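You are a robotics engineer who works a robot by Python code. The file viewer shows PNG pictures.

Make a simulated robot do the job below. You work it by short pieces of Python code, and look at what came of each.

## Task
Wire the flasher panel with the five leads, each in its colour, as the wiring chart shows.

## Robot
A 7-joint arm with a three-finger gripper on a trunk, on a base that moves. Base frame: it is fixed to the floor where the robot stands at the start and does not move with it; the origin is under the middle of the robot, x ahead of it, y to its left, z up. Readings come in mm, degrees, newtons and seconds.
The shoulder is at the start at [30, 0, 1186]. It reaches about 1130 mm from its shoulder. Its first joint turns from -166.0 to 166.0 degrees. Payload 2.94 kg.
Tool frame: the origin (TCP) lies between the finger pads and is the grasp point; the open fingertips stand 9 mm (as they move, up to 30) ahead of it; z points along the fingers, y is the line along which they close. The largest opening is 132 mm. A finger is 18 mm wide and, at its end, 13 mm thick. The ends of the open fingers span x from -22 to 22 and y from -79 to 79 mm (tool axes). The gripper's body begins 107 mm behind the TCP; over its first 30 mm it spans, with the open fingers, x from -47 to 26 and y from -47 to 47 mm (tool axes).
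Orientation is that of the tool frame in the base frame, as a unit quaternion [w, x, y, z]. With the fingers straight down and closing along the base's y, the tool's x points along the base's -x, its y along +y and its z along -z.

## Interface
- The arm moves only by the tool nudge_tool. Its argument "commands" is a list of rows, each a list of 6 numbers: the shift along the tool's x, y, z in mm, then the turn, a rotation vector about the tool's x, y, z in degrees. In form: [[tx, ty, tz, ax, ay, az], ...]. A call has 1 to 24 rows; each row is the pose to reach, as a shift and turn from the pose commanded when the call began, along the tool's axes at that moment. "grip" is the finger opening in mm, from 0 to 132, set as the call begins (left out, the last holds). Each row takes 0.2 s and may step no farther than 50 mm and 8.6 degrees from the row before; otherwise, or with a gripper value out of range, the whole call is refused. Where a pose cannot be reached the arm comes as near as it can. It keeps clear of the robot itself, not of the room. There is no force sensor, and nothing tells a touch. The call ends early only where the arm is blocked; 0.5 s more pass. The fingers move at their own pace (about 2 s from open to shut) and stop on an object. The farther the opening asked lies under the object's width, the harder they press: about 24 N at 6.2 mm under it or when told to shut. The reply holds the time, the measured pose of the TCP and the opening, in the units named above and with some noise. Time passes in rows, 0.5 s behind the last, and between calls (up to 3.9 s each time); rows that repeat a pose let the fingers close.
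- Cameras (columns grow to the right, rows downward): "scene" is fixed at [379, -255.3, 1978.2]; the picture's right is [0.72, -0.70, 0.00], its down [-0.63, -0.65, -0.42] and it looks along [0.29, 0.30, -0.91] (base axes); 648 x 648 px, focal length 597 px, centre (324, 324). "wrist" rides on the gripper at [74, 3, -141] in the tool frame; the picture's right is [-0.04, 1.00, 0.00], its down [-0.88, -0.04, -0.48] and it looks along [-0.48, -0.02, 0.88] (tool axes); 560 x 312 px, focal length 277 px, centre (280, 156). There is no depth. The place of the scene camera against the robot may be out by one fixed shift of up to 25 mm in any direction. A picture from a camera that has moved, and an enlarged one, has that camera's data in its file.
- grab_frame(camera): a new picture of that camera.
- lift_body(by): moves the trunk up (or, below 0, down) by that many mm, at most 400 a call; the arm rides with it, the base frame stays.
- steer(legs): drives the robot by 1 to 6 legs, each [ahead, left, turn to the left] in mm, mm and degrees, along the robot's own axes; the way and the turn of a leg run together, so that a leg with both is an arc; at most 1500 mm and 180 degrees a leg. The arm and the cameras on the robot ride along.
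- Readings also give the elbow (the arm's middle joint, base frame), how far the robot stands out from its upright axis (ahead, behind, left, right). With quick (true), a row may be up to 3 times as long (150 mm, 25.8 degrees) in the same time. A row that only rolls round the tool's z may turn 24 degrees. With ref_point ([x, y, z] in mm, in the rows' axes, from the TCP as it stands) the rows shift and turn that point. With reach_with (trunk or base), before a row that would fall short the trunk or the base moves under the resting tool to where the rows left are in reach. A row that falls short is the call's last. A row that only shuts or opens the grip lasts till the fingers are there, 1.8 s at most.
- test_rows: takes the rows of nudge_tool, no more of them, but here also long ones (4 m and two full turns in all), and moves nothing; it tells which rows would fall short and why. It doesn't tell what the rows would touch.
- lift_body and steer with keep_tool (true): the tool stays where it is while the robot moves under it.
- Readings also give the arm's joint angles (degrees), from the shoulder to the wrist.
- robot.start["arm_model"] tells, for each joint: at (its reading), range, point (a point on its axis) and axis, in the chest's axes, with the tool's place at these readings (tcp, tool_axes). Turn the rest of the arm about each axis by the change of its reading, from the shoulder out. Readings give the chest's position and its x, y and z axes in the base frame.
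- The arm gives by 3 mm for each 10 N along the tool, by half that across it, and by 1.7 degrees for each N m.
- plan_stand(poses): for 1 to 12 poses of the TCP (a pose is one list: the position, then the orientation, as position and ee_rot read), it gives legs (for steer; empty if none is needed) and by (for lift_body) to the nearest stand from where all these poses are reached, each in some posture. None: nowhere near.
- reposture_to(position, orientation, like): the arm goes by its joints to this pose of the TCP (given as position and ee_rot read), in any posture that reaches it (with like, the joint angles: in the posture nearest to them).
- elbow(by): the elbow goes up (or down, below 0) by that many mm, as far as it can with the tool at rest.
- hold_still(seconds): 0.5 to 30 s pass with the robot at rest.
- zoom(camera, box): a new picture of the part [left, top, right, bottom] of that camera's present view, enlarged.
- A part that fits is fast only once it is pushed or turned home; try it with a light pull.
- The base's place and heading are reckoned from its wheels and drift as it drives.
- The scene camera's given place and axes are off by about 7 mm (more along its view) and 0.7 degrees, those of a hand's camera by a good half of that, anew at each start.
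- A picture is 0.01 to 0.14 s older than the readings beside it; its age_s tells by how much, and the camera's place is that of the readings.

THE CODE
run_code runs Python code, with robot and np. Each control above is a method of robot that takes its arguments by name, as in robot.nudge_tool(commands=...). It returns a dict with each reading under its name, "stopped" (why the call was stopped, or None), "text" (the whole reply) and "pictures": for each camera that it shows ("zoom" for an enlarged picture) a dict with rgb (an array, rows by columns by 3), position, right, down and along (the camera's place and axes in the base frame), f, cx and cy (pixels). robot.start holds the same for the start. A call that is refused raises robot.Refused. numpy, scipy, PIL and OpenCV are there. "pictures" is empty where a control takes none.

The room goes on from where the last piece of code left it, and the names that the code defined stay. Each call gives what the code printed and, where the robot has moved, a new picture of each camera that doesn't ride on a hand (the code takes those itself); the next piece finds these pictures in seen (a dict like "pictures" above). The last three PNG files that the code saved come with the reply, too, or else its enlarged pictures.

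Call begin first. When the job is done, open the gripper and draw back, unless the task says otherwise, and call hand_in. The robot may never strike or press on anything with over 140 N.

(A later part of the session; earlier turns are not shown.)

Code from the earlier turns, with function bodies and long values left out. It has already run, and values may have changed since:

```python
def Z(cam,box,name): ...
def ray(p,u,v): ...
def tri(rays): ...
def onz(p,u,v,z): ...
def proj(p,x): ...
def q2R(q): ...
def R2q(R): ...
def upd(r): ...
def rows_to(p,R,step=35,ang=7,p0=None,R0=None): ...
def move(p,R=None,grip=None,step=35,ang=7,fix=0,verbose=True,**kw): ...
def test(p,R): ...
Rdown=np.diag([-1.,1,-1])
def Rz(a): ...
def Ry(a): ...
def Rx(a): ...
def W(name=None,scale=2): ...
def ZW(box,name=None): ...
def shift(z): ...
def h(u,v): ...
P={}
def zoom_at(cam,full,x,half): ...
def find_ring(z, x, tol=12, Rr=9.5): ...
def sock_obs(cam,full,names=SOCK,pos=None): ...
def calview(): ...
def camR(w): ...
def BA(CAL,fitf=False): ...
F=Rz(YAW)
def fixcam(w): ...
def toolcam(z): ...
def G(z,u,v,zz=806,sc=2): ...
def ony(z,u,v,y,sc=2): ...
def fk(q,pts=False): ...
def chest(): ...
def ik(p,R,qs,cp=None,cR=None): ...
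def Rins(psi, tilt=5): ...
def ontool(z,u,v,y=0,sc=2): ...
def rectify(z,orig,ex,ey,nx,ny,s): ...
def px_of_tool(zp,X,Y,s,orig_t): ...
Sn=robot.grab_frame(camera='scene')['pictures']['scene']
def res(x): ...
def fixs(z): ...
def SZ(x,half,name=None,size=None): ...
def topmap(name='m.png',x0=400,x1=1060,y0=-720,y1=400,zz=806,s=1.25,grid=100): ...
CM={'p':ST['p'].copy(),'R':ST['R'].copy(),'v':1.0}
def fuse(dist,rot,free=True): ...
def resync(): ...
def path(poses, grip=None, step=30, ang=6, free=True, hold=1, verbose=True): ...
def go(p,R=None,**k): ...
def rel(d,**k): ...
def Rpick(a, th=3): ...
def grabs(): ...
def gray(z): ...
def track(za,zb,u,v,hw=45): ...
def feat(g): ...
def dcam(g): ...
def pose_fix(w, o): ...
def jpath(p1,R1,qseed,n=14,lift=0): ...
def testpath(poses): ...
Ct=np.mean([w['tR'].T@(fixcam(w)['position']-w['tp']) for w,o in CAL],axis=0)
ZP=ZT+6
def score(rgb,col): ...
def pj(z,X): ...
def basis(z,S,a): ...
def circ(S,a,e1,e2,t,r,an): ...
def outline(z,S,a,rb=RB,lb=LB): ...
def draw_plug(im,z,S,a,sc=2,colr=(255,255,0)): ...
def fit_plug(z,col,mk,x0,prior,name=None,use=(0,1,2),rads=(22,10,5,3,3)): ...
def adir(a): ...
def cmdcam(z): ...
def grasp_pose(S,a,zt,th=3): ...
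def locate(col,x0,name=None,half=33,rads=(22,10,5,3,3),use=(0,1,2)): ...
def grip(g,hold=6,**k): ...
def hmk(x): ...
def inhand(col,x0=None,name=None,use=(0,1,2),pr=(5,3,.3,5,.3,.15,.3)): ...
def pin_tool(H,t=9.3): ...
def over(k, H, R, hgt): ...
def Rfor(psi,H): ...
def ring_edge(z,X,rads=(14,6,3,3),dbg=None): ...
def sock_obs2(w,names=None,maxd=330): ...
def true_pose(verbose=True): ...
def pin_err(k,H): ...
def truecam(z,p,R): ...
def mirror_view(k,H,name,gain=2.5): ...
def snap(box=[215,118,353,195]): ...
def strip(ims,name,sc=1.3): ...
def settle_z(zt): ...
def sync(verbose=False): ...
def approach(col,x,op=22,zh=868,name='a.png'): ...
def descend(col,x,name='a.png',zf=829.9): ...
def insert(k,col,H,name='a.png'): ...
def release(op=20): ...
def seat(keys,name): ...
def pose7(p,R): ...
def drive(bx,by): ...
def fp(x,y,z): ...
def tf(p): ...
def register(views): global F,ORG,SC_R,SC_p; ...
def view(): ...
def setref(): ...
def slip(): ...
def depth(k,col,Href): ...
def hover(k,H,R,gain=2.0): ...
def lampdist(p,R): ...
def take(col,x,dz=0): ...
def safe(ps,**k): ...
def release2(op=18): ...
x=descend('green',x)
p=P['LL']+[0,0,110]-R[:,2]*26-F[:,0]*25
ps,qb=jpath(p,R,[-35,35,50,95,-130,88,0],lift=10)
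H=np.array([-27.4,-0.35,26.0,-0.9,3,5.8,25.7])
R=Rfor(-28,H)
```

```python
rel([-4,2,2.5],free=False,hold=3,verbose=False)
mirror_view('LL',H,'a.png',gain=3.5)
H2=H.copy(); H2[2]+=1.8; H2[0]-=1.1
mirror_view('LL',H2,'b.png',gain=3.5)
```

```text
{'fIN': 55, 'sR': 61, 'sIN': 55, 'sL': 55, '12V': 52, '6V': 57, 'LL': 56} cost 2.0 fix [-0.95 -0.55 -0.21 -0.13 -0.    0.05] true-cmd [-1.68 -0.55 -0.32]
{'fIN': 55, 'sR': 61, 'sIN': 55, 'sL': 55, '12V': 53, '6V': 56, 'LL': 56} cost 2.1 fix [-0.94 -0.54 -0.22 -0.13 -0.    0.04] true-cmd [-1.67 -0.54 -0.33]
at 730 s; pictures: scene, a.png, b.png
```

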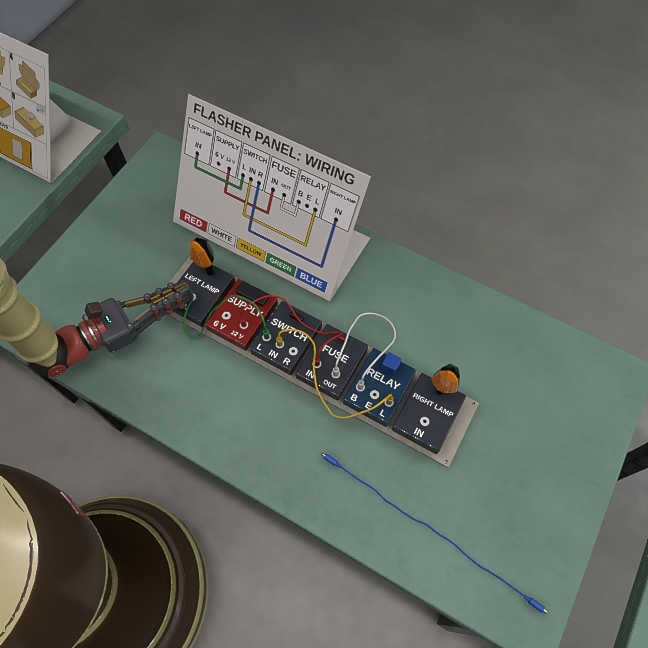

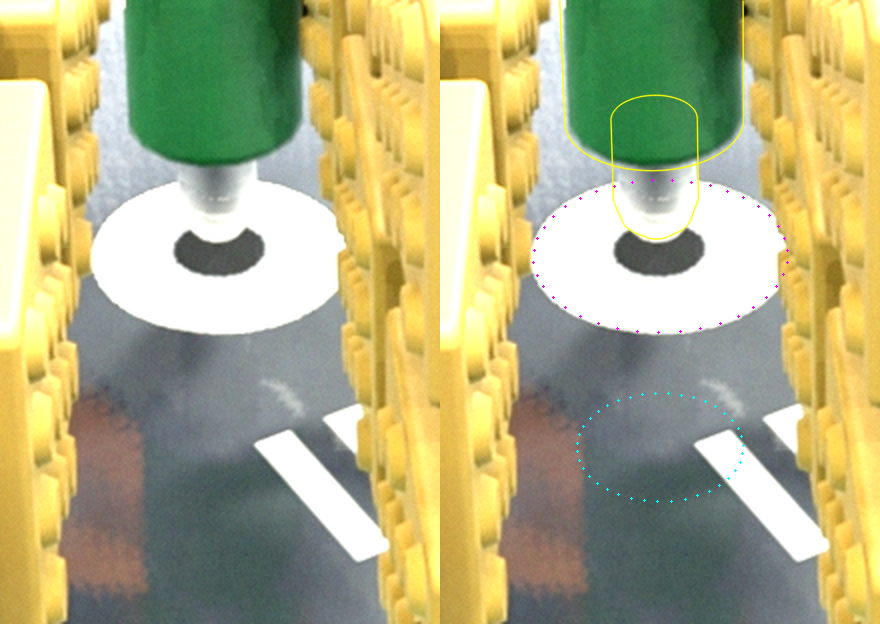

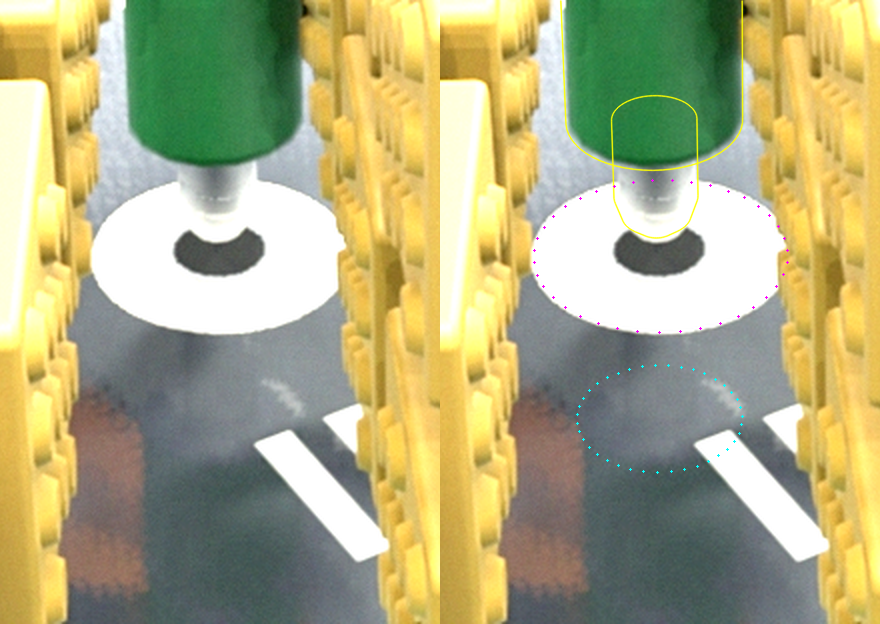

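```python
Hc=inhand('green',H2,None,pr=(5,.3,.05,.5,.05,.15,.6))
if abs(Hc[6]-25.8)<0.5:
    H=H2.copy(); H[2]=27.9; R=Rfor(-28,H)
    e=pin_err('LL',H); rel([-e[0],-e[1],2.5-e[2]],free=False,hold=3,verbose=False); setref()
    ok=insert('LL','green',H); print(ok)
    if ok:
        release2(19); seat(['LL'],'b.png'); w=W('c.png')
```

```text
in hand [-28.4   -0.35  27.8   -1.17   3.     5.6   26.09] 0.23 51
{'fIN': 55, 'sR': 61, 'sIN': 55, 'sL': 55, '12V': 53, '6V': 57, 'LL': 55} cost 2.3 fix [-0.89 -0.51 -0.25 -0.13 -0.    0.04] true-cmd [-1.63 -0.55 -0.35]
pin - socket [-1.75  1.26  3.66] axis [  0.08  -0.29 -57.3 ]
{'fIN': 55, 'sR': 60, 'sIN': 55, 'sL': 55, '12V': 54, '6V': 58, 'LL': 52} cost 1.2 fix [-0.84 -0.24 -0.39  0.01  0.02 -0.08] true-cmd [-1.62 -0.66 -0.  ]
pin - socket [-0.02 -0.07  2.82] axis [  0.03  -0.27 -57.3 ]
{'fIN': 55, 'sR': 60, 'sIN': 55, 'sL': 55, '12V': 50, '6V': 59, 'LL': 52} cost 1.1 fix [-1.2  -0.36 -0.19 -0.02  0.01  0.01] true-cmd [-1.79 -0.92 -0.39]
pin - socket [-0.14 -0.3   0.44] axis [  0.08  -0.29 -57.3 ]
shoulder-socket [-0.02  0.11  7.16] lag [-0.07  0.18  0.86] slip [0.   0.   0.98] o 12.0 7
shoulder-socket [-0.02  0.07  5.74] lag [-0.17  0.16  1.85] slip [0.   0.   0.98] o 12.0 7
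shoulder-socket [0.07 0.02 4.17] lag [-0.1   0.24  2.7 ] slip [0.   0.   0.98] o 12.0 7
shoulder-socket [-0.35  0.5   0.88] lag [-0.45  0.68  2.  ] slip [0.   0.   0.98] o 12.0 6
shoulder-socket [ 0.02  0.14 -0.15] lag [-0.1   0.36  2.42] slip [0.   0.   0.98] o 12.0 6
shoulder-socket [-0.04  0.18 -0.13] lag [-0.29  0.37  3.85] slip [0.   0.   0.99] o 12.0 6
pull
shoulder-socket [-0.24  0.47  0.06] lag [-0.16  0.36 -1.03] slip [0.   0.   0.99] o 12.0 6
shoulder-socket [ 0.19 -0.07 -0.29] lag [-0.17  0.15  3.59] slip [0.   0.   0.99] o 12.0 6
shoulder-socket [ 0.1   0.07 -0.2 ] lag [0.02 0.11 0.7 ] slip [0.   0.   0.99] o 12.0 6
True
at [673.38 218.09 864.  ] err [0.11 0.35 0.55] 0.31 o 18.6 j [-36.8, 40.8, 55.6, 85.8, -131.2, 88.6, 1.0]
at [620.86 245.26 900.6 ] err [ 0.5  -0.62  0.15] 0.49 o 18.6 j [-44.1, 33.4, 57.6, 93.7, -124.0, 89.6, 3.4]
{'12V': 53, '6V': 54, 'LL': 55} cost 0.5 fix [-0.39 -0.13  0.42 -0.03 -0.01 -0.01] true-cmd [-0.66  0.74 -0.12]
at 745 s; pictures: scene, a.png, b.png, c.png
```

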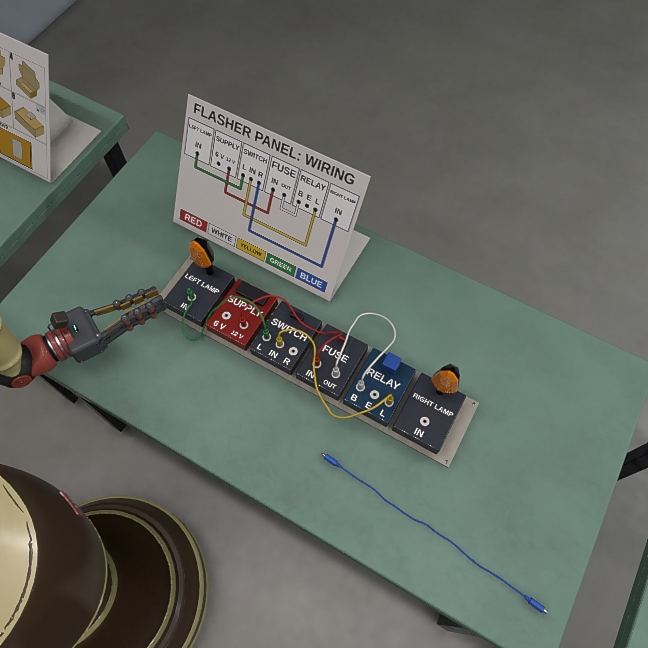

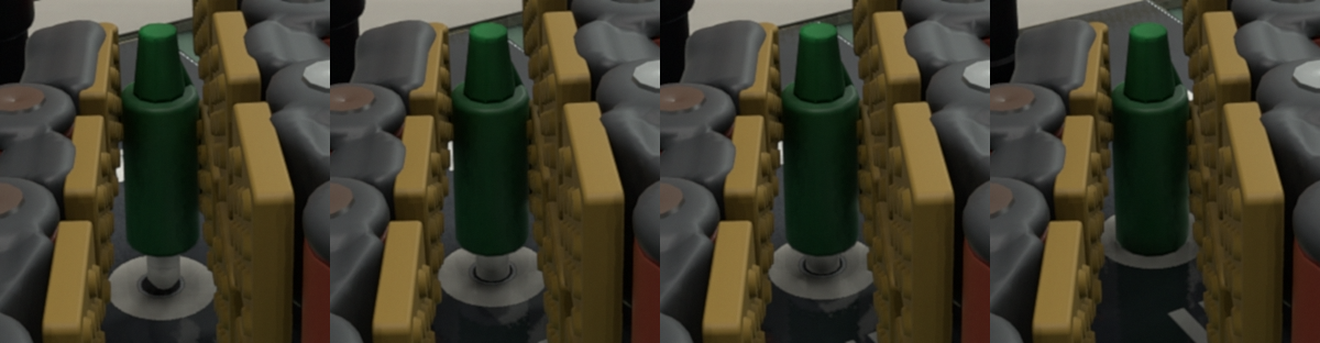

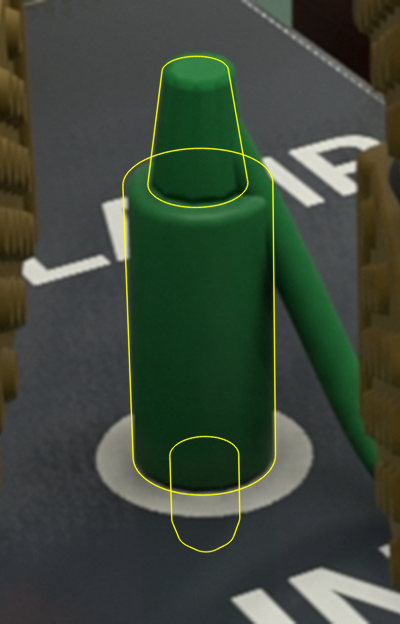

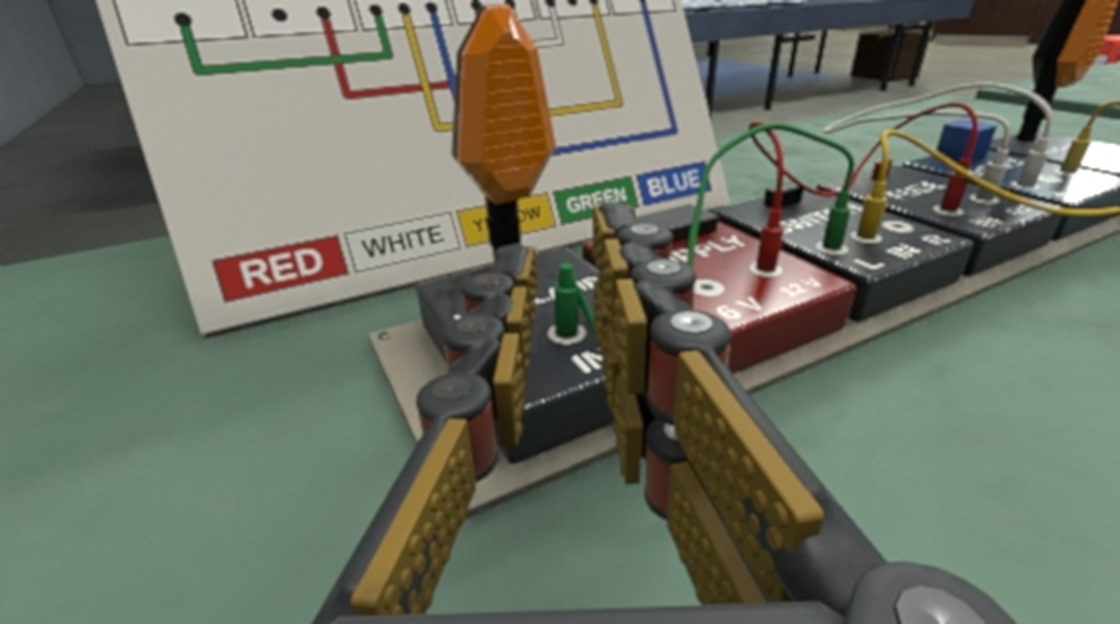

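```python
rel([-20,0,110])
ps,qb=jpath(fp(560,220,1040),Rpick(90),[-15,10,30,100,0,35,-90]); print(min(lampdist(*a) for a in ps)); safe(ps)
safe([(fp(540,200,1050),F@Rdown)],grip=100)
drive(40,-260)
vs=[]
safe([(fp(600,-290,1010),F@Rdown)],hold=3); vs.append(view())
safe([(fp(600,-60,1010),F@Rdown)],hold=3); vs.append(view())
safe([(fp(590,150,1010),F@Rdown)],hold=3); vs.append(view())
register(vs); true_pose()
topmap('m.png',x0=400,x1=800,y0=-720,y1=100,s=1.5)
```

```text
at [ 601.51  244.93 1009.8 ] err [ 0.97 -0.74 -0.7 ] 0.33 o 18.6 j [-45.8, 16.9, 54.2, 108.2, -121.8, 86.8, -1.5]
118
at [ 561.72  218.97 1039.9 ] err [-0.3  -0.14 -0.1 ] 0.24 o 18.6 j [-16.1, 3.4, 29.8, 103.1, 4.4, 43.5, -93.0]
at [ 540.42  200.04 1050.1 ] err [-1.6   0.94  0.1 ] 0.16 o 100.0 j [-15.5, 0.5, 29.3, 106.2, 0.0, 43.8, -0.2]
[115.6, -235.4, 0.8] None [ 546.32 -265.87 1050.4 ]
at [ 603.45 -291.14 1010.3 ] err [ 1.42 -0.25  0.3 ] 0.32 o 100.0 j [-12.6, 10.1, 29.7, 97.7, 0.0, 42.4, -3.1]
at [ 601.3   -62.95 1009.9 ] err [-0.72 -2.06 -0.1 ] 0.19 o 100.0 j [-36.5, 14.2, 28.4, 92.5, 0.3, 44.6, 21.1]
at [ 591.41  148.54 1009.3 ] err [-0.61 -0.57 -0.7 ] 0.29 o 100.0 j [-54.2, 27.4, 23.4, 76.8, 0.2, 52.0, 38.8]
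register [ 2.69 -4.56 -0.03 -0.09] 0.5 [3, 2, 1]
{} cost 0.0 fix [0. 0. 0. 0. 0. 0.] true-cmd [-0.63  0.36 -0.99]
at 768 s; pictures: scene, m.png
```

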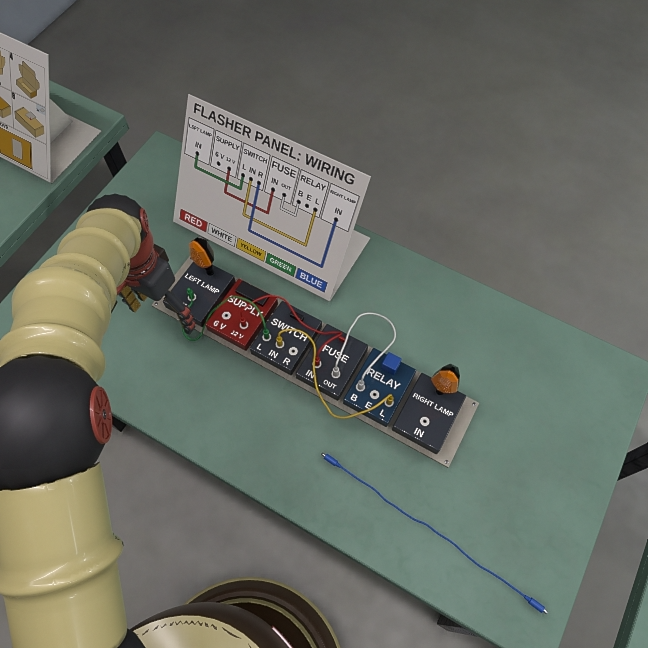

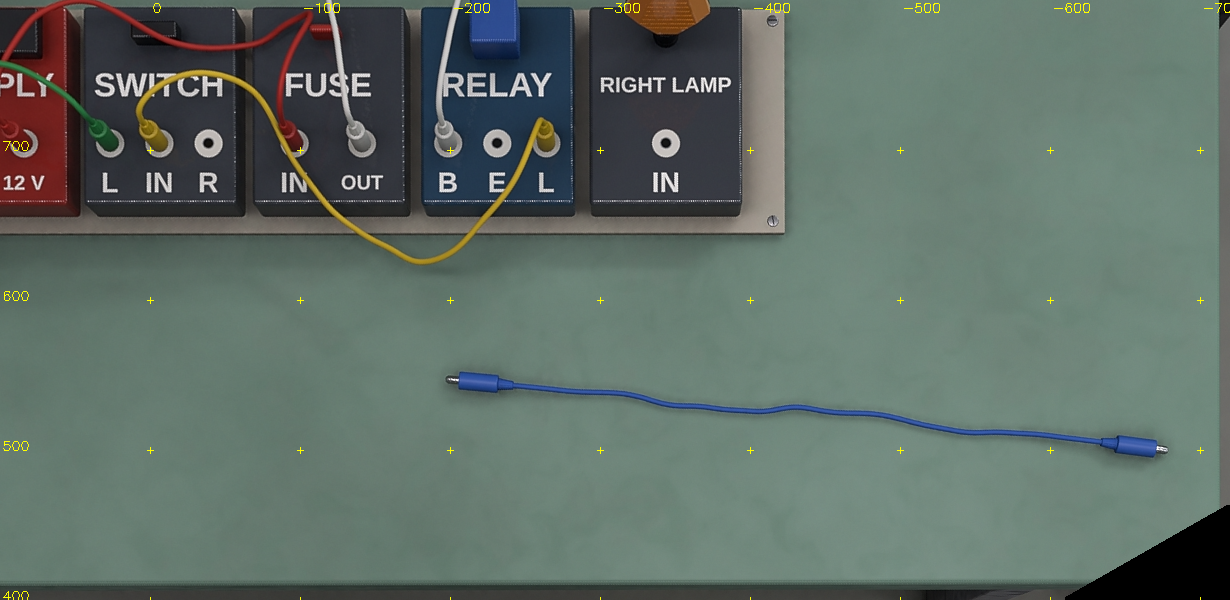

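```python
safe([(fp(550,-230,990),Rpick(85))],grip=22)
x=approach('blue',[546,-206,85]); x=descend('blue',x)
def touchdown(col,x):
    last=None
    for i in range(5):
        x2=locate(col,x,rads=(8,4,3,3)); v=(CM['R'].T@(fp(x2[0],x2[1],ZP)-CM['p'])); ang=(v[0]-Ct[0])/(v[2]-Ct[2])
        if last is not None and abs(ang-last)*170<0.12: break
        last=ang; rel([0,0,-0.8],hold=3,free=False,verbose=False)
    print('steps',i,'x at z=26:',Ct[0]+ang*(26-Ct[2])); rel([0,0,0.6],hold=2,free=False,verbose=False); return x2
x=touchdown('blue',x); w=W('b.png')
```

```text
at [ 555.48 -233.55  990.8 ] err [2.01 1.32 0.8 ] 0.31 o 21.7 j [-17.6, 4.4, 34.2, 103.8, 4.8, 37.0, -86.5]
at [ 544.55 -240.08  863.9 ] err [-2.47 -1.16 -4.1 ] 0.31 o 21.7 j [-16.9, 14.1, 42.0, 100.8, 7.3, 22.6, -90.0]
blue [ 546.48 -205.97   84.56    5.87   25.56] 0.23 53 in tool [-25.59  -3.27  60.66] [-1.   -0.01  0.05]
blue [ 546.58 -206.     84.59    5.85   25.63] 0.25 53 in tool [-24.67  -0.55  42.44] [-1.   -0.    0.05]
blue [ 546.45 -205.96   84.43    5.83   25.65] 0.26 53 in tool [-26.69   0.03  31.55] [-1.   -0.01  0.05]
sync [ 0.71 -0.16  0.13] [ 547.84 -239.21  830.03]
blue [ 546.42 -206.     84.53    5.81   25.69] 0.29 53 in tool [-27.08   0.79  26.37] [-1.    0.    0.05]
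blue [ 546.41 -206.02   84.68    5.83   25.63] 0.23 53 in tool [-27.06   0.79  26.37] [-1.    0.01  0.05]
blue [ 546.47 -206.4    84.39    5.77   25.6 ] 0.3 53 in tool [-26.73   0.69  25.55] [-1.    0.    0.05]
blue [ 546.58 -206.85   84.61    5.76   25.49] 0.21 53 in tool [-26.33   0.54  24.73] [-1.    0.    0.05]
steps 2 x at z=26: -27.097781854970307
at 779 s; pictures: scene, a.png, b.png
```

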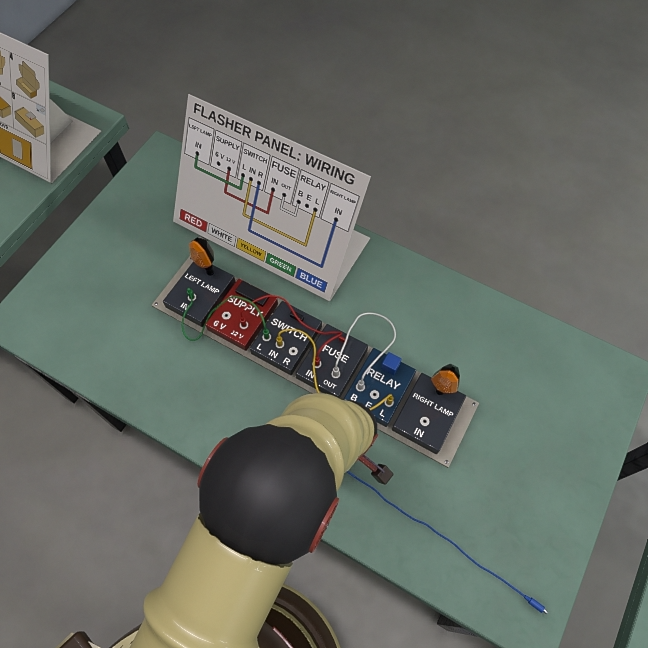

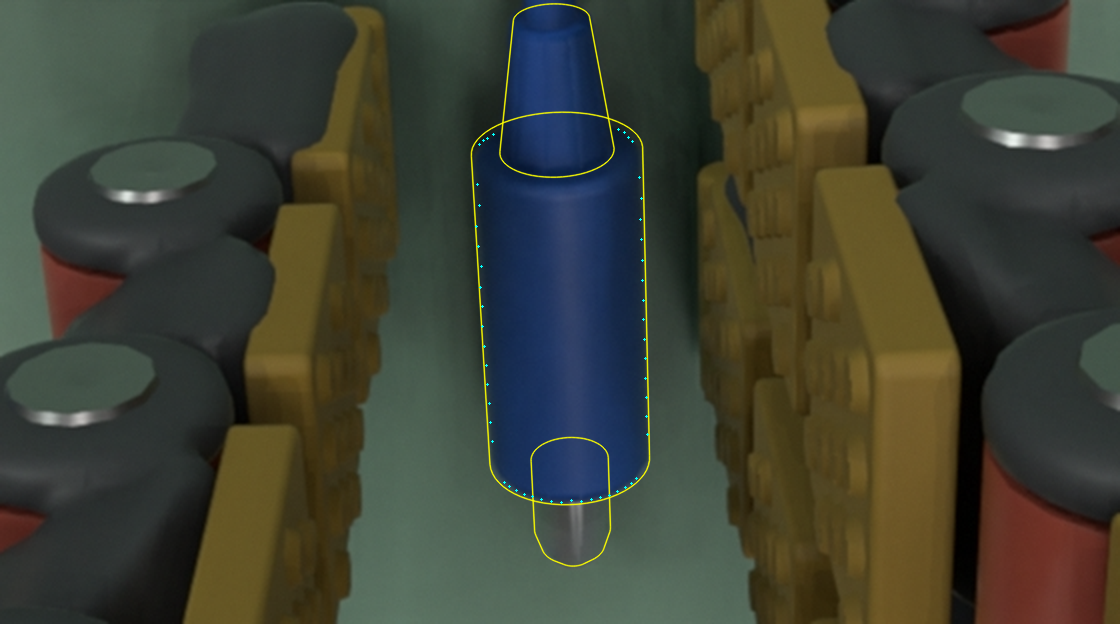

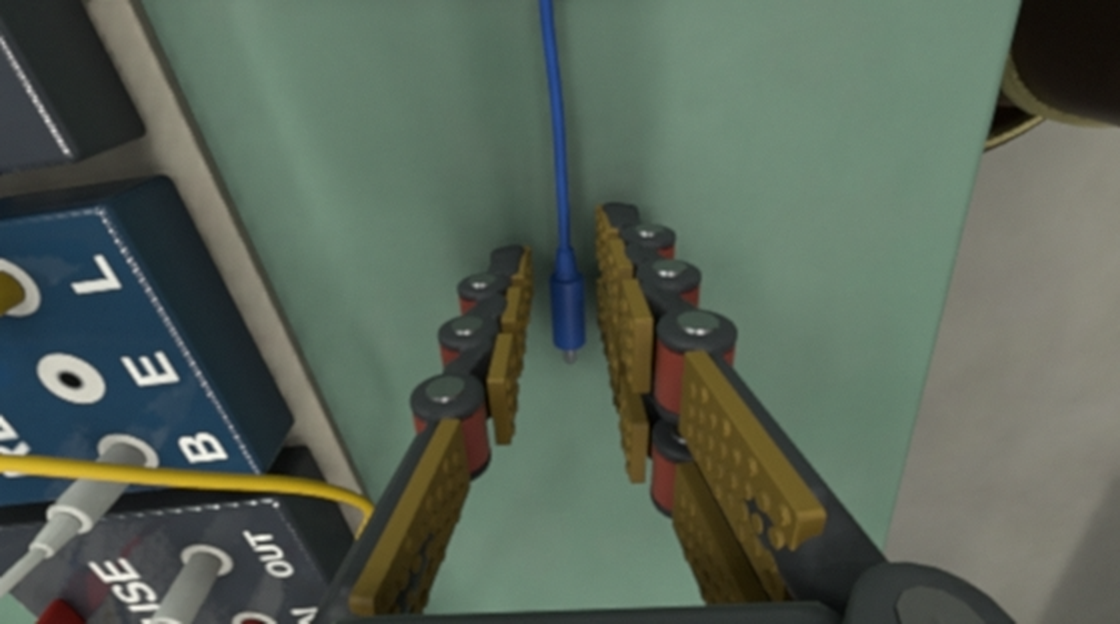

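```python
grip(6); rel([0,0,12],step=6,free=False,verbose=False)
H0=inhand('blue',np.array([-27,-0.4,26.0,-1,3,5.8,25.7]),'a.png',pr=(5,.3,.05,.5,.05,.15,.3))
safe([(fp(550,-170,890),Rpick(90)),(fp(555,-60,950),Rpick(95))],step=16)
R=Rins(0,3); p=P['sR']+[0,0,110]-R[:,2]*26-F[:,0]*75
ps,qb=jpath(p,R,[-45,35,50,95,-145,88,0],lift=10); print(qb,min(lampdist(*a) for a in ps),testpath(ps+[(p-[0,0,65]+F[:,0]*20,R),(p-[0,0,85]+F[:,0]*75,R)]))
safe(ps,step=20,ang=4); w=W('b.png'); z=SZ(fp(640,-200,850),130,'c.png',900)
```

```text
at [ 548.82 -240.06  829.3 ] err [ 0.98 -0.85  0.27] 0.34 o 12.1 j [-16.6, 18.0, 43.9, 98.2, 9.7, 19.5, -92.3]
in hand [-27.9   -0.37  26.    -0.8    3.     5.83  25.61] 0.38 53
at [559.2  -66.16 950.6 ] err [ 0.72 -1.28  0.6 ] 0.25 o 12.1 j [-36.3, 11.9, 35.2, 97.1, 5.4, 34.6, -78.6]
[ -55.28   53.3    15.    127.55 -139.55   99.24   10.4 ] 179 every row is in reach
at [596.67 -53.11 945.6 ] err [-0.46 -2.11 -0.51] 0.45 o 12.1 j [-55.7, 27.1, 55.6, 103.1, -139.3, 91.6, 3.9]
at 796 s; pictures: scene, a.png, b.png, c.png
```

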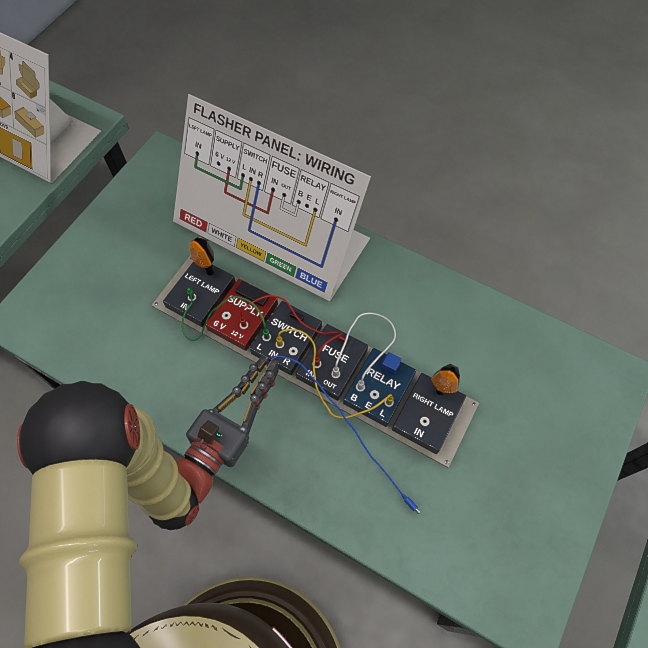

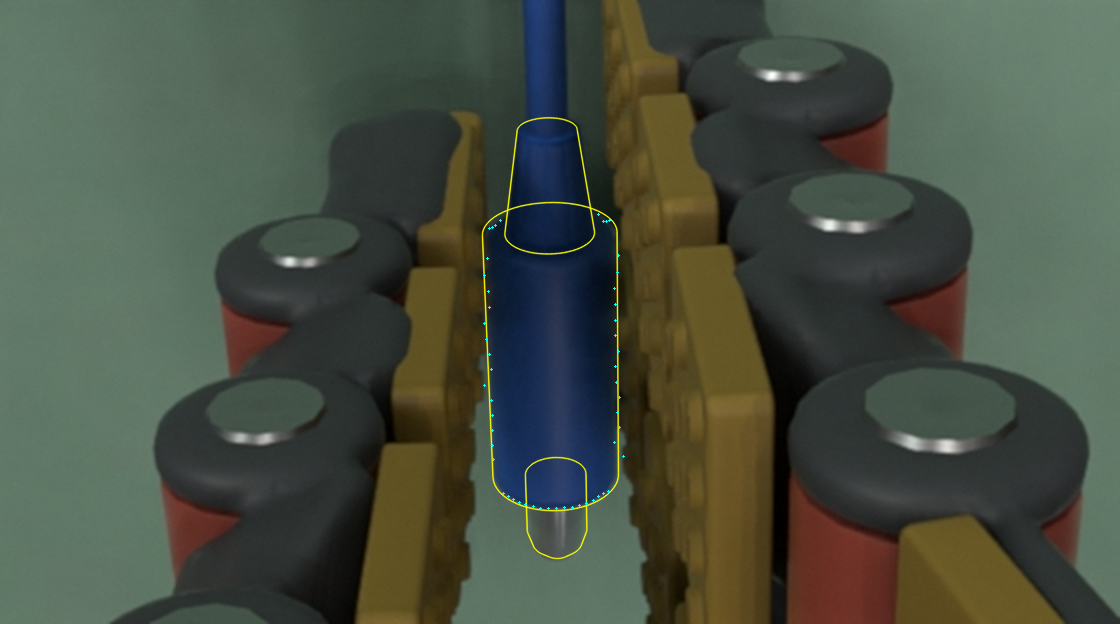

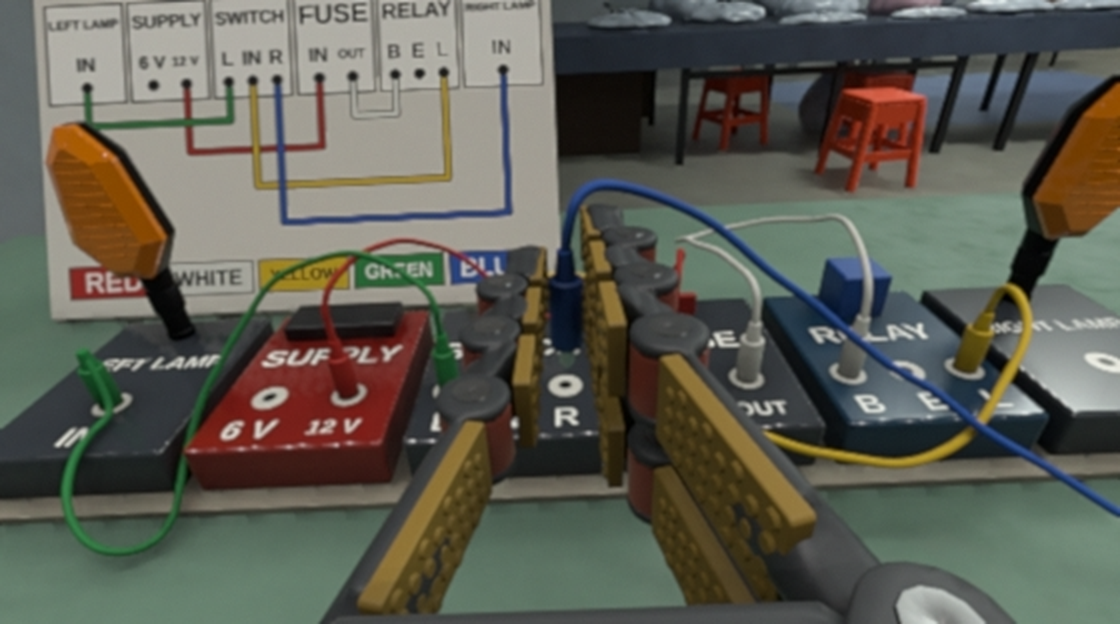

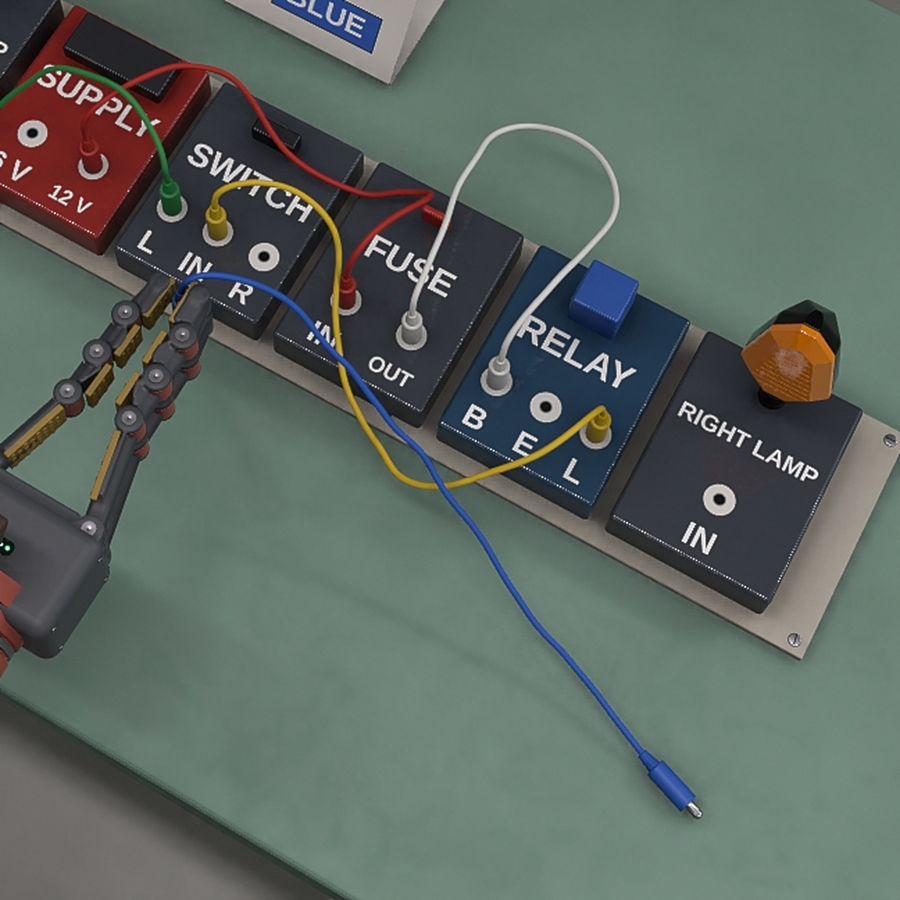

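```python
H=np.array([-27.9,-0.4,26.0,-0.9,3,5.8,25.7]); R=Rfor(2,H)
safe([(over('sR',H,R,10)-F[:,0]*55,R)],step=12,hold=3); e=pin_err('sR',H); sync()
safe([(over('sR',H,R,6)-F[:,0]*20,R)],step=8,hold=2); w=W('c.png')
hover('sR',H,R); z=SZ(fp(680,-60,860),60,'c.png',800)
```

```text
at [618.64 -50.16 882.6 ] err [ 0.04  1.63 -0.68] 0.14 o 12.1 j [-52.0, 36.9, 56.8, 94.2, -145.3, 93.5, 3.8]
{'relL': 56, 'relE': 71, 'relB': 39, 'fOUT': 55, 'fIN': 38, 'sL': 55, '12V': 55, '6V': 72, 'LL': 46} cost 1.0 fix [-0.95 -0.44  0.19 -0.01  0.    0.03] true-cmd [-1.35  0.37 -0.07]
pin - socket [-56.39   1.08   9.6 ] axis [ -0.08   0.04 -57.3 ]
at [654.91 -51.75 881.3 ] err [1.31 0.04 2.02] 0.16 o 12.1 j [-48.5, 38.4, 54.8, 91.3, -148.8, 91.0, 1.7]
at [674.59 -53.15 881.4 ] err [ 1.   -1.36  2.12] 0.16 o 12.1 j [-46.9, 39.2, 53.7, 89.8, -150.5, 89.5, 0.7]
{'relE': 67, 'relB': 38, 'fOUT': 55, 'sR': 66, 'sL': 54, '12V': 55, '6V': 72} cost 1.2 fix [-1.05 -0.6  -0.05 -0.    0.01 -0.01] true-cmd [-1.36 -0.81  0.48]
pin - socket [-1.27 -0.99  6.75] axis [ -0.08   0.04 -57.3 ]
{'relB': 41, 'fOUT': 54, 'fIN': 30, 'sR': 51, 'sL': 55, '12V': 55, '6V': 72} cost 1.0 fix [-0.76 -0.12  0.51 -0.06 -0.01  0.01] true-cmd [-1.46  0.03 -0.52]
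pin - socket [-0.13  0.85  1.68] axis [ -0.12   0.04 -57.3 ]
{'relB': 43, 'fOUT': 54, 'fIN': 30, 'sR': 51, 'sL': 54, '12V': 55, '6V': 72} cost 1.0 fix [-0.77 -0.12  0.51 -0.06 -0.01  0.01] true-cmd [-1.47  0.04 -0.52]
at 802 s; pictures: scene, a.png, b.png, c.png
```

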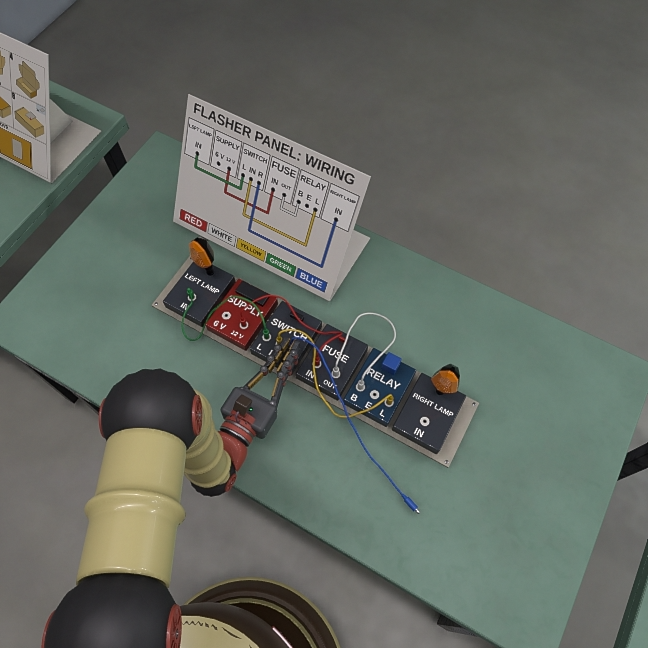

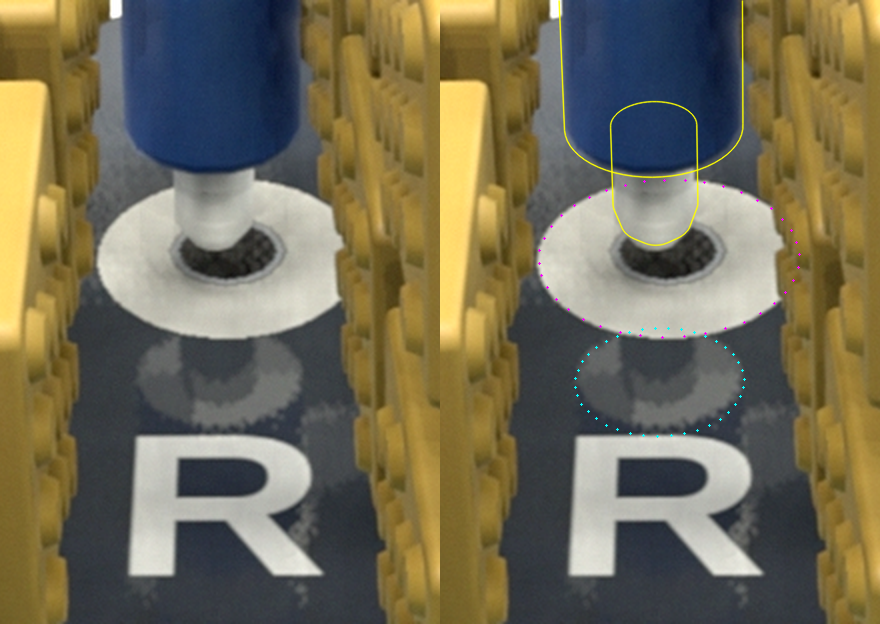

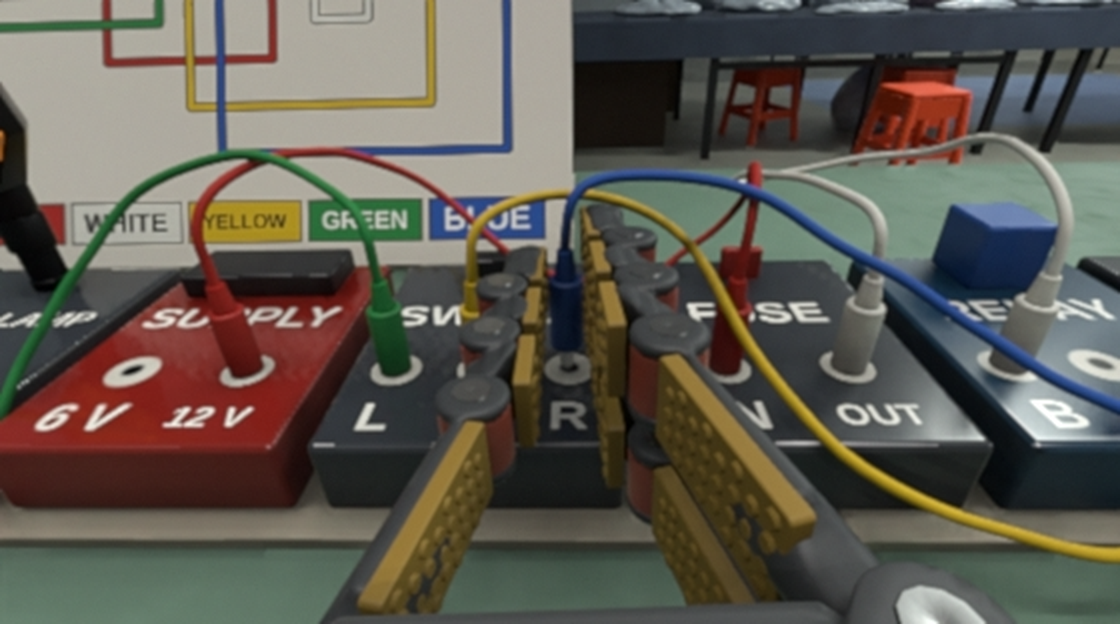

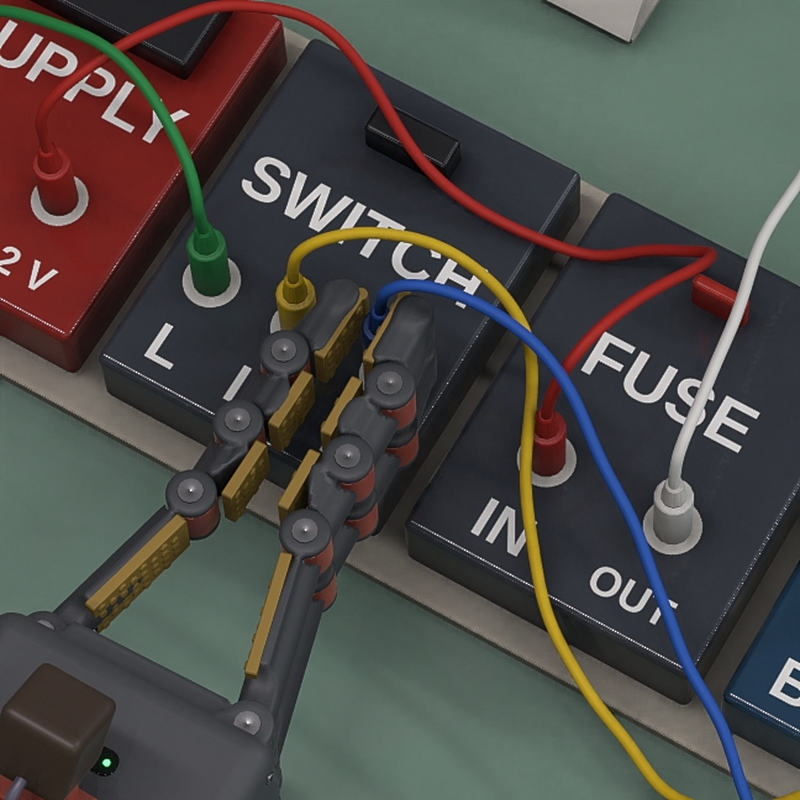

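```python
ok=insert('sR','blue',H); print(ok)
if ok:
    grip(17); go(CM['p']-CM['R'][:,2]*55+[0,0,1],step=8,free=False,verbose=False); go(CM['p']-CM['R'][:,2]*10+[0,0,25],step=12)
    seat(['sR'],'b.png'); topmap('m.png',x0=400,x1=800,y0=-520,y1=100,s=2)
```

```text
{'relB': 41, 'fOUT': 54, 'fIN': 30, 'sR': 51, 'sL': 54, '12V': 55, '6V': 72} cost 1.0 fix [-0.77 -0.12  0.51 -0.06 -0.01  0.01] true-cmd [-1.47  0.03 -0.52]
pin - socket [-0.14  0.85  1.68] axis [ -0.12   0.04 -57.3 ]
{'relB': 43, 'fOUT': 54, 'sR': 50, 'sL': 55, '12V': 55, '6V': 69} cost 1.5 fix [-0.69  0.38  0.73 -0.1  -0.02 -0.01] true-cmd [-0.77 -0.02  0.29]
pin - socket [0.69 0.12 1.62] axis [ -0.1    0.05 -57.3 ]
shoulder-socket [ 0.34 -0.03  7.65] lag [ 0.04 -0.06  0.17] slip [0.   0.   0.97] o 12.1 7
shoulder-socket [ 0.3  -0.04  6.05] lag [-0.1  -0.09  0.98] slip [0.   0.   0.95] o 12.1 7
shoulder-socket [0.24 0.04 4.83] lag [-0.29  0.09  2.16] slip [0.   0.   0.97] o 12.1 7
shoulder-socket [0.24 0.02 2.11] lag [-0.3   0.02  1.93] slip [0.   0.   0.97] o 12.1 6
shoulder-socket [0.23 0.01 0.1 ] lag [-0.26 -0.03  2.46] slip [0.   0.   0.97] o 12.1 6
shoulder-socket [ 0.45  0.12 -0.2 ] lag [-0.2   0.13  3.53] slip [0.   0.   0.95] o 12.1 6
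pull
shoulder-socket [ 0.48  0.1  -0.18] lag [ 0.21  0.12 -1.27] slip [0.   0.   0.95] o 12.1 6
shoulder-socket [ 0.5   0.06 -0.03] lag [ 0.   -0.05  3.67] slip [0.16 0.   0.95] o 12.1 6
shoulder-socket [ 0.53  0.05 -0.03] lag [0.17 0.04 0.43] slip [0.16 0.   0.96] o 12.1 6
True
at [675.93 -52.49 863.6 ] err [ 2.06 -0.7   0.3 ] 0.14 o 16.9 j [-46.9, 41.8, 53.9, 87.5, -150.4, 90.1, 0.8]
at [610.29 -54.21 892.8 ] err [ 1.29 -0.23  0.03] 0.08 o 16.9 j [-52.5, 36.7, 56.9, 95.3, -144.7, 94.5, 4.4]
{'relL': 55, 'relE': 72, 'relB': 43, 'fOUT': 55, 'sR': 55, 'sL': 55, '12V': 55, '6V': 72, 'LL': 47} cost 1.8 fix [-1.09  0.42 -0.77 -0.04  0.02 -0.08] true-cmd [-0.95  0.58 -0.5 ]
at 816 s; pictures: scene, a.png, b.png, m.png
```

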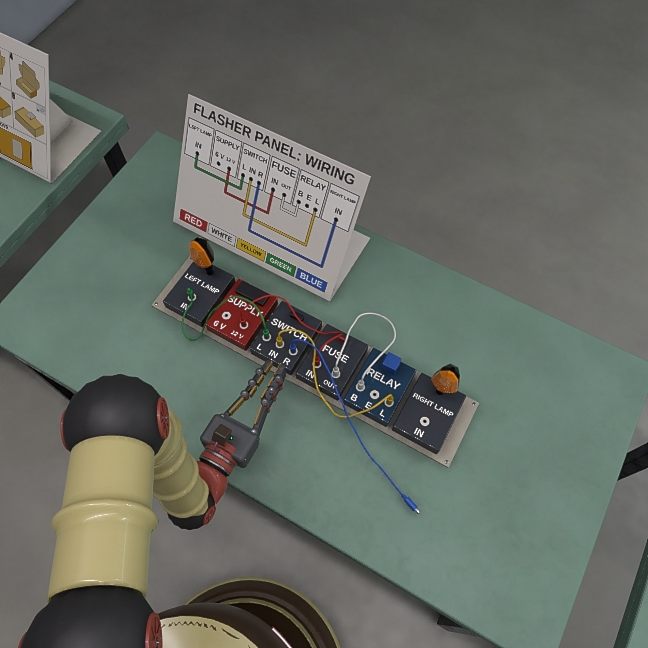

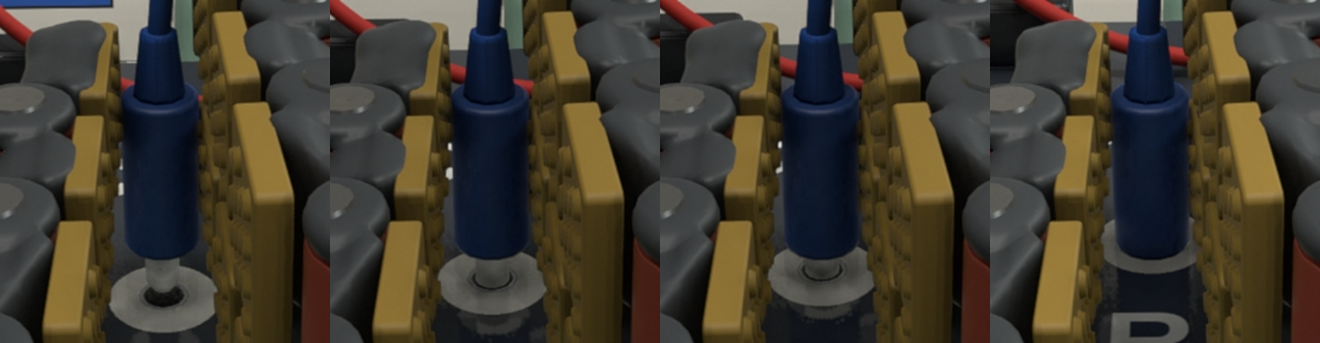

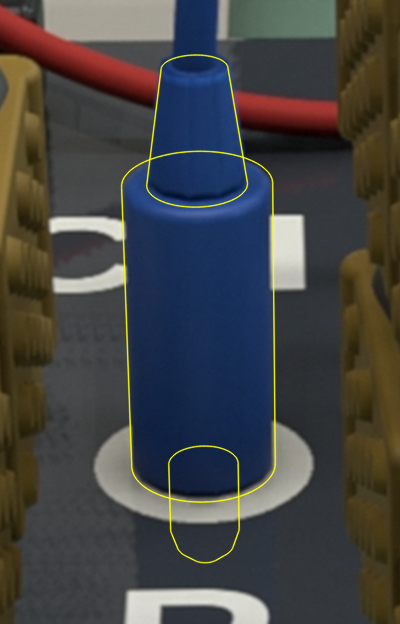

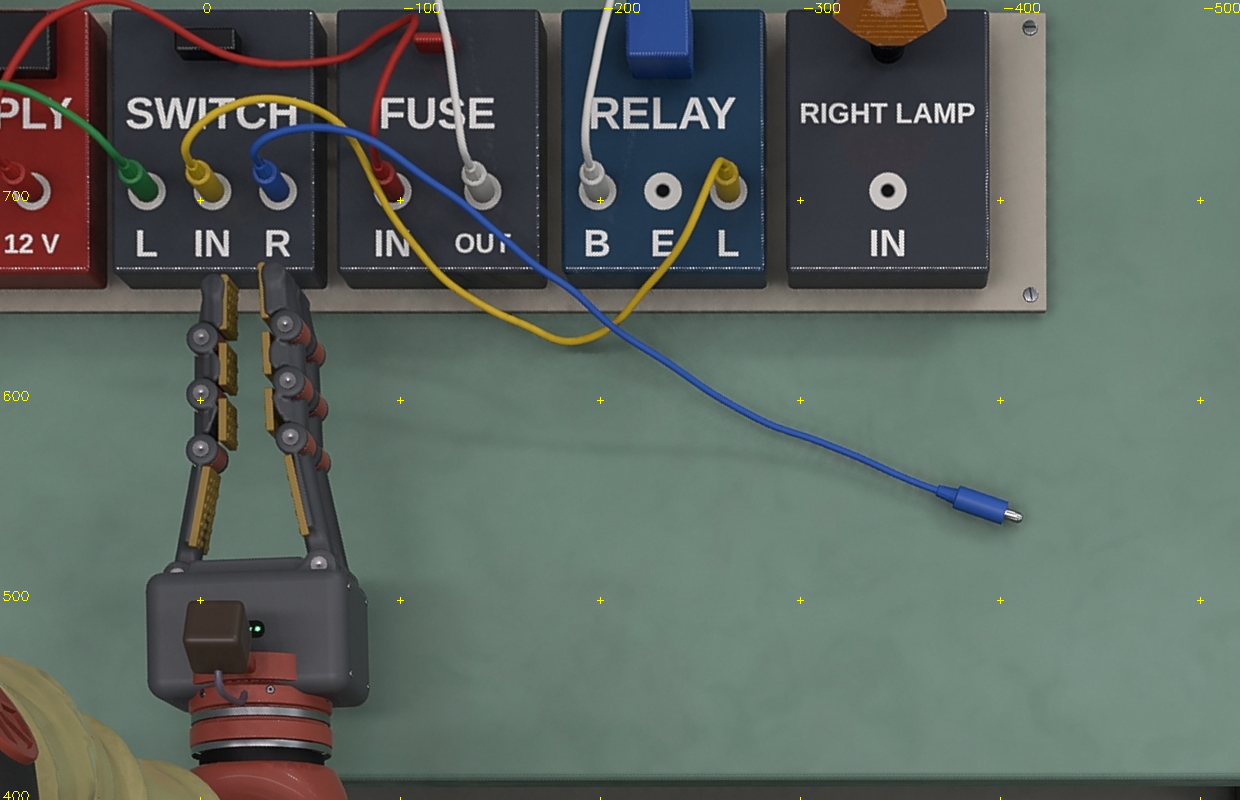

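```python
rel([-10,0,100])
ps,qb=jpath(fp(580,-80,1020),Rpick(90),[-30,15,30,95,0,35,-85]); print(qb); safe(ps)
```

```text
at [601.36 -54.87 992.  ] err [ 1.92 -0.81 -0.78] 0.13 o 16.9 j [-53.3, 21.6, 54.0, 108.2, -144.1, 90.4, 1.5]
[-33.09  18.72  15.   105.34   4.78  39.98 -75.95]
at [ 583.55  -84.61 1020.  ] err [0.07 0.27 0.  ] 0.23 o 16.9 j [-33.5, 10.7, 29.3, 97.0, 4.3, 41.9, -75.3]
at 825 s; pictures: scene
```

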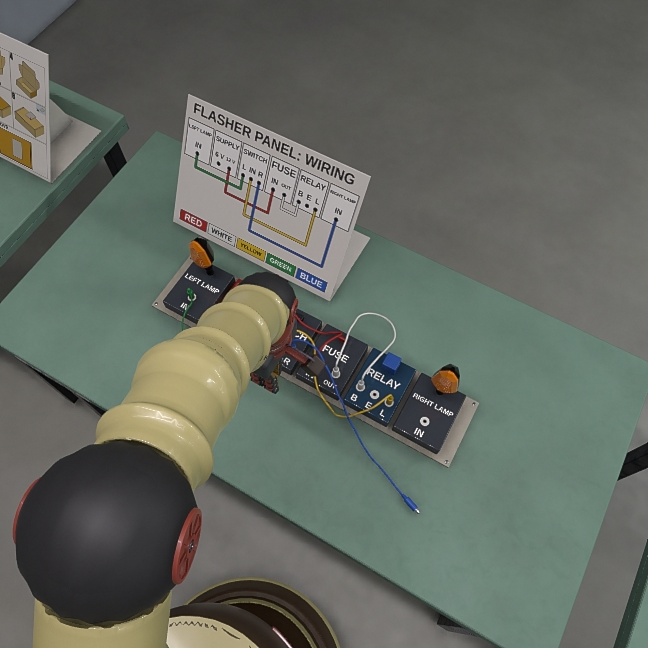

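```python
safe([(fp(570,-230,1010),Rpick(0))],grip=22)
safe([(fp(552,-376,960),Rpick(-108))])
x=approach('blue',[543.5,-402,-108]); print(x)
```

```text
at [ 573.5 -235.3 1009.2] err [ 0.02 -0.43 -0.8 ] 0.2 o 21.8 j [-18.8, 5.6, 31.6, 104.1, 0.0, 35.6, 3.5]
at [ 555.06 -379.    960.2 ] err [-0.42  1.87  0.2 ] 0.28 o 21.8 j [-3.5, 9.6, 35.2, 101.2, -5.2, 34.4, 100.5]
at [ 556.99 -382.06  867.1 ] err [ 1.31 -1.96 -0.9 ] 0.13 o 21.8 j [-3.4, 18.0, 40.1, 97.3, -7.3, 24.7, 102.7]
blue [ 543.54 -403.52 -109.07    5.87   25.64] 0.14 53 in tool [-25.57  -0.44  63.89] [-1.   -0.02  0.05]
[ 543.54 -403.52 -109.07    5.87   25.64]
at 834 s; pictures: scene, a.png
```

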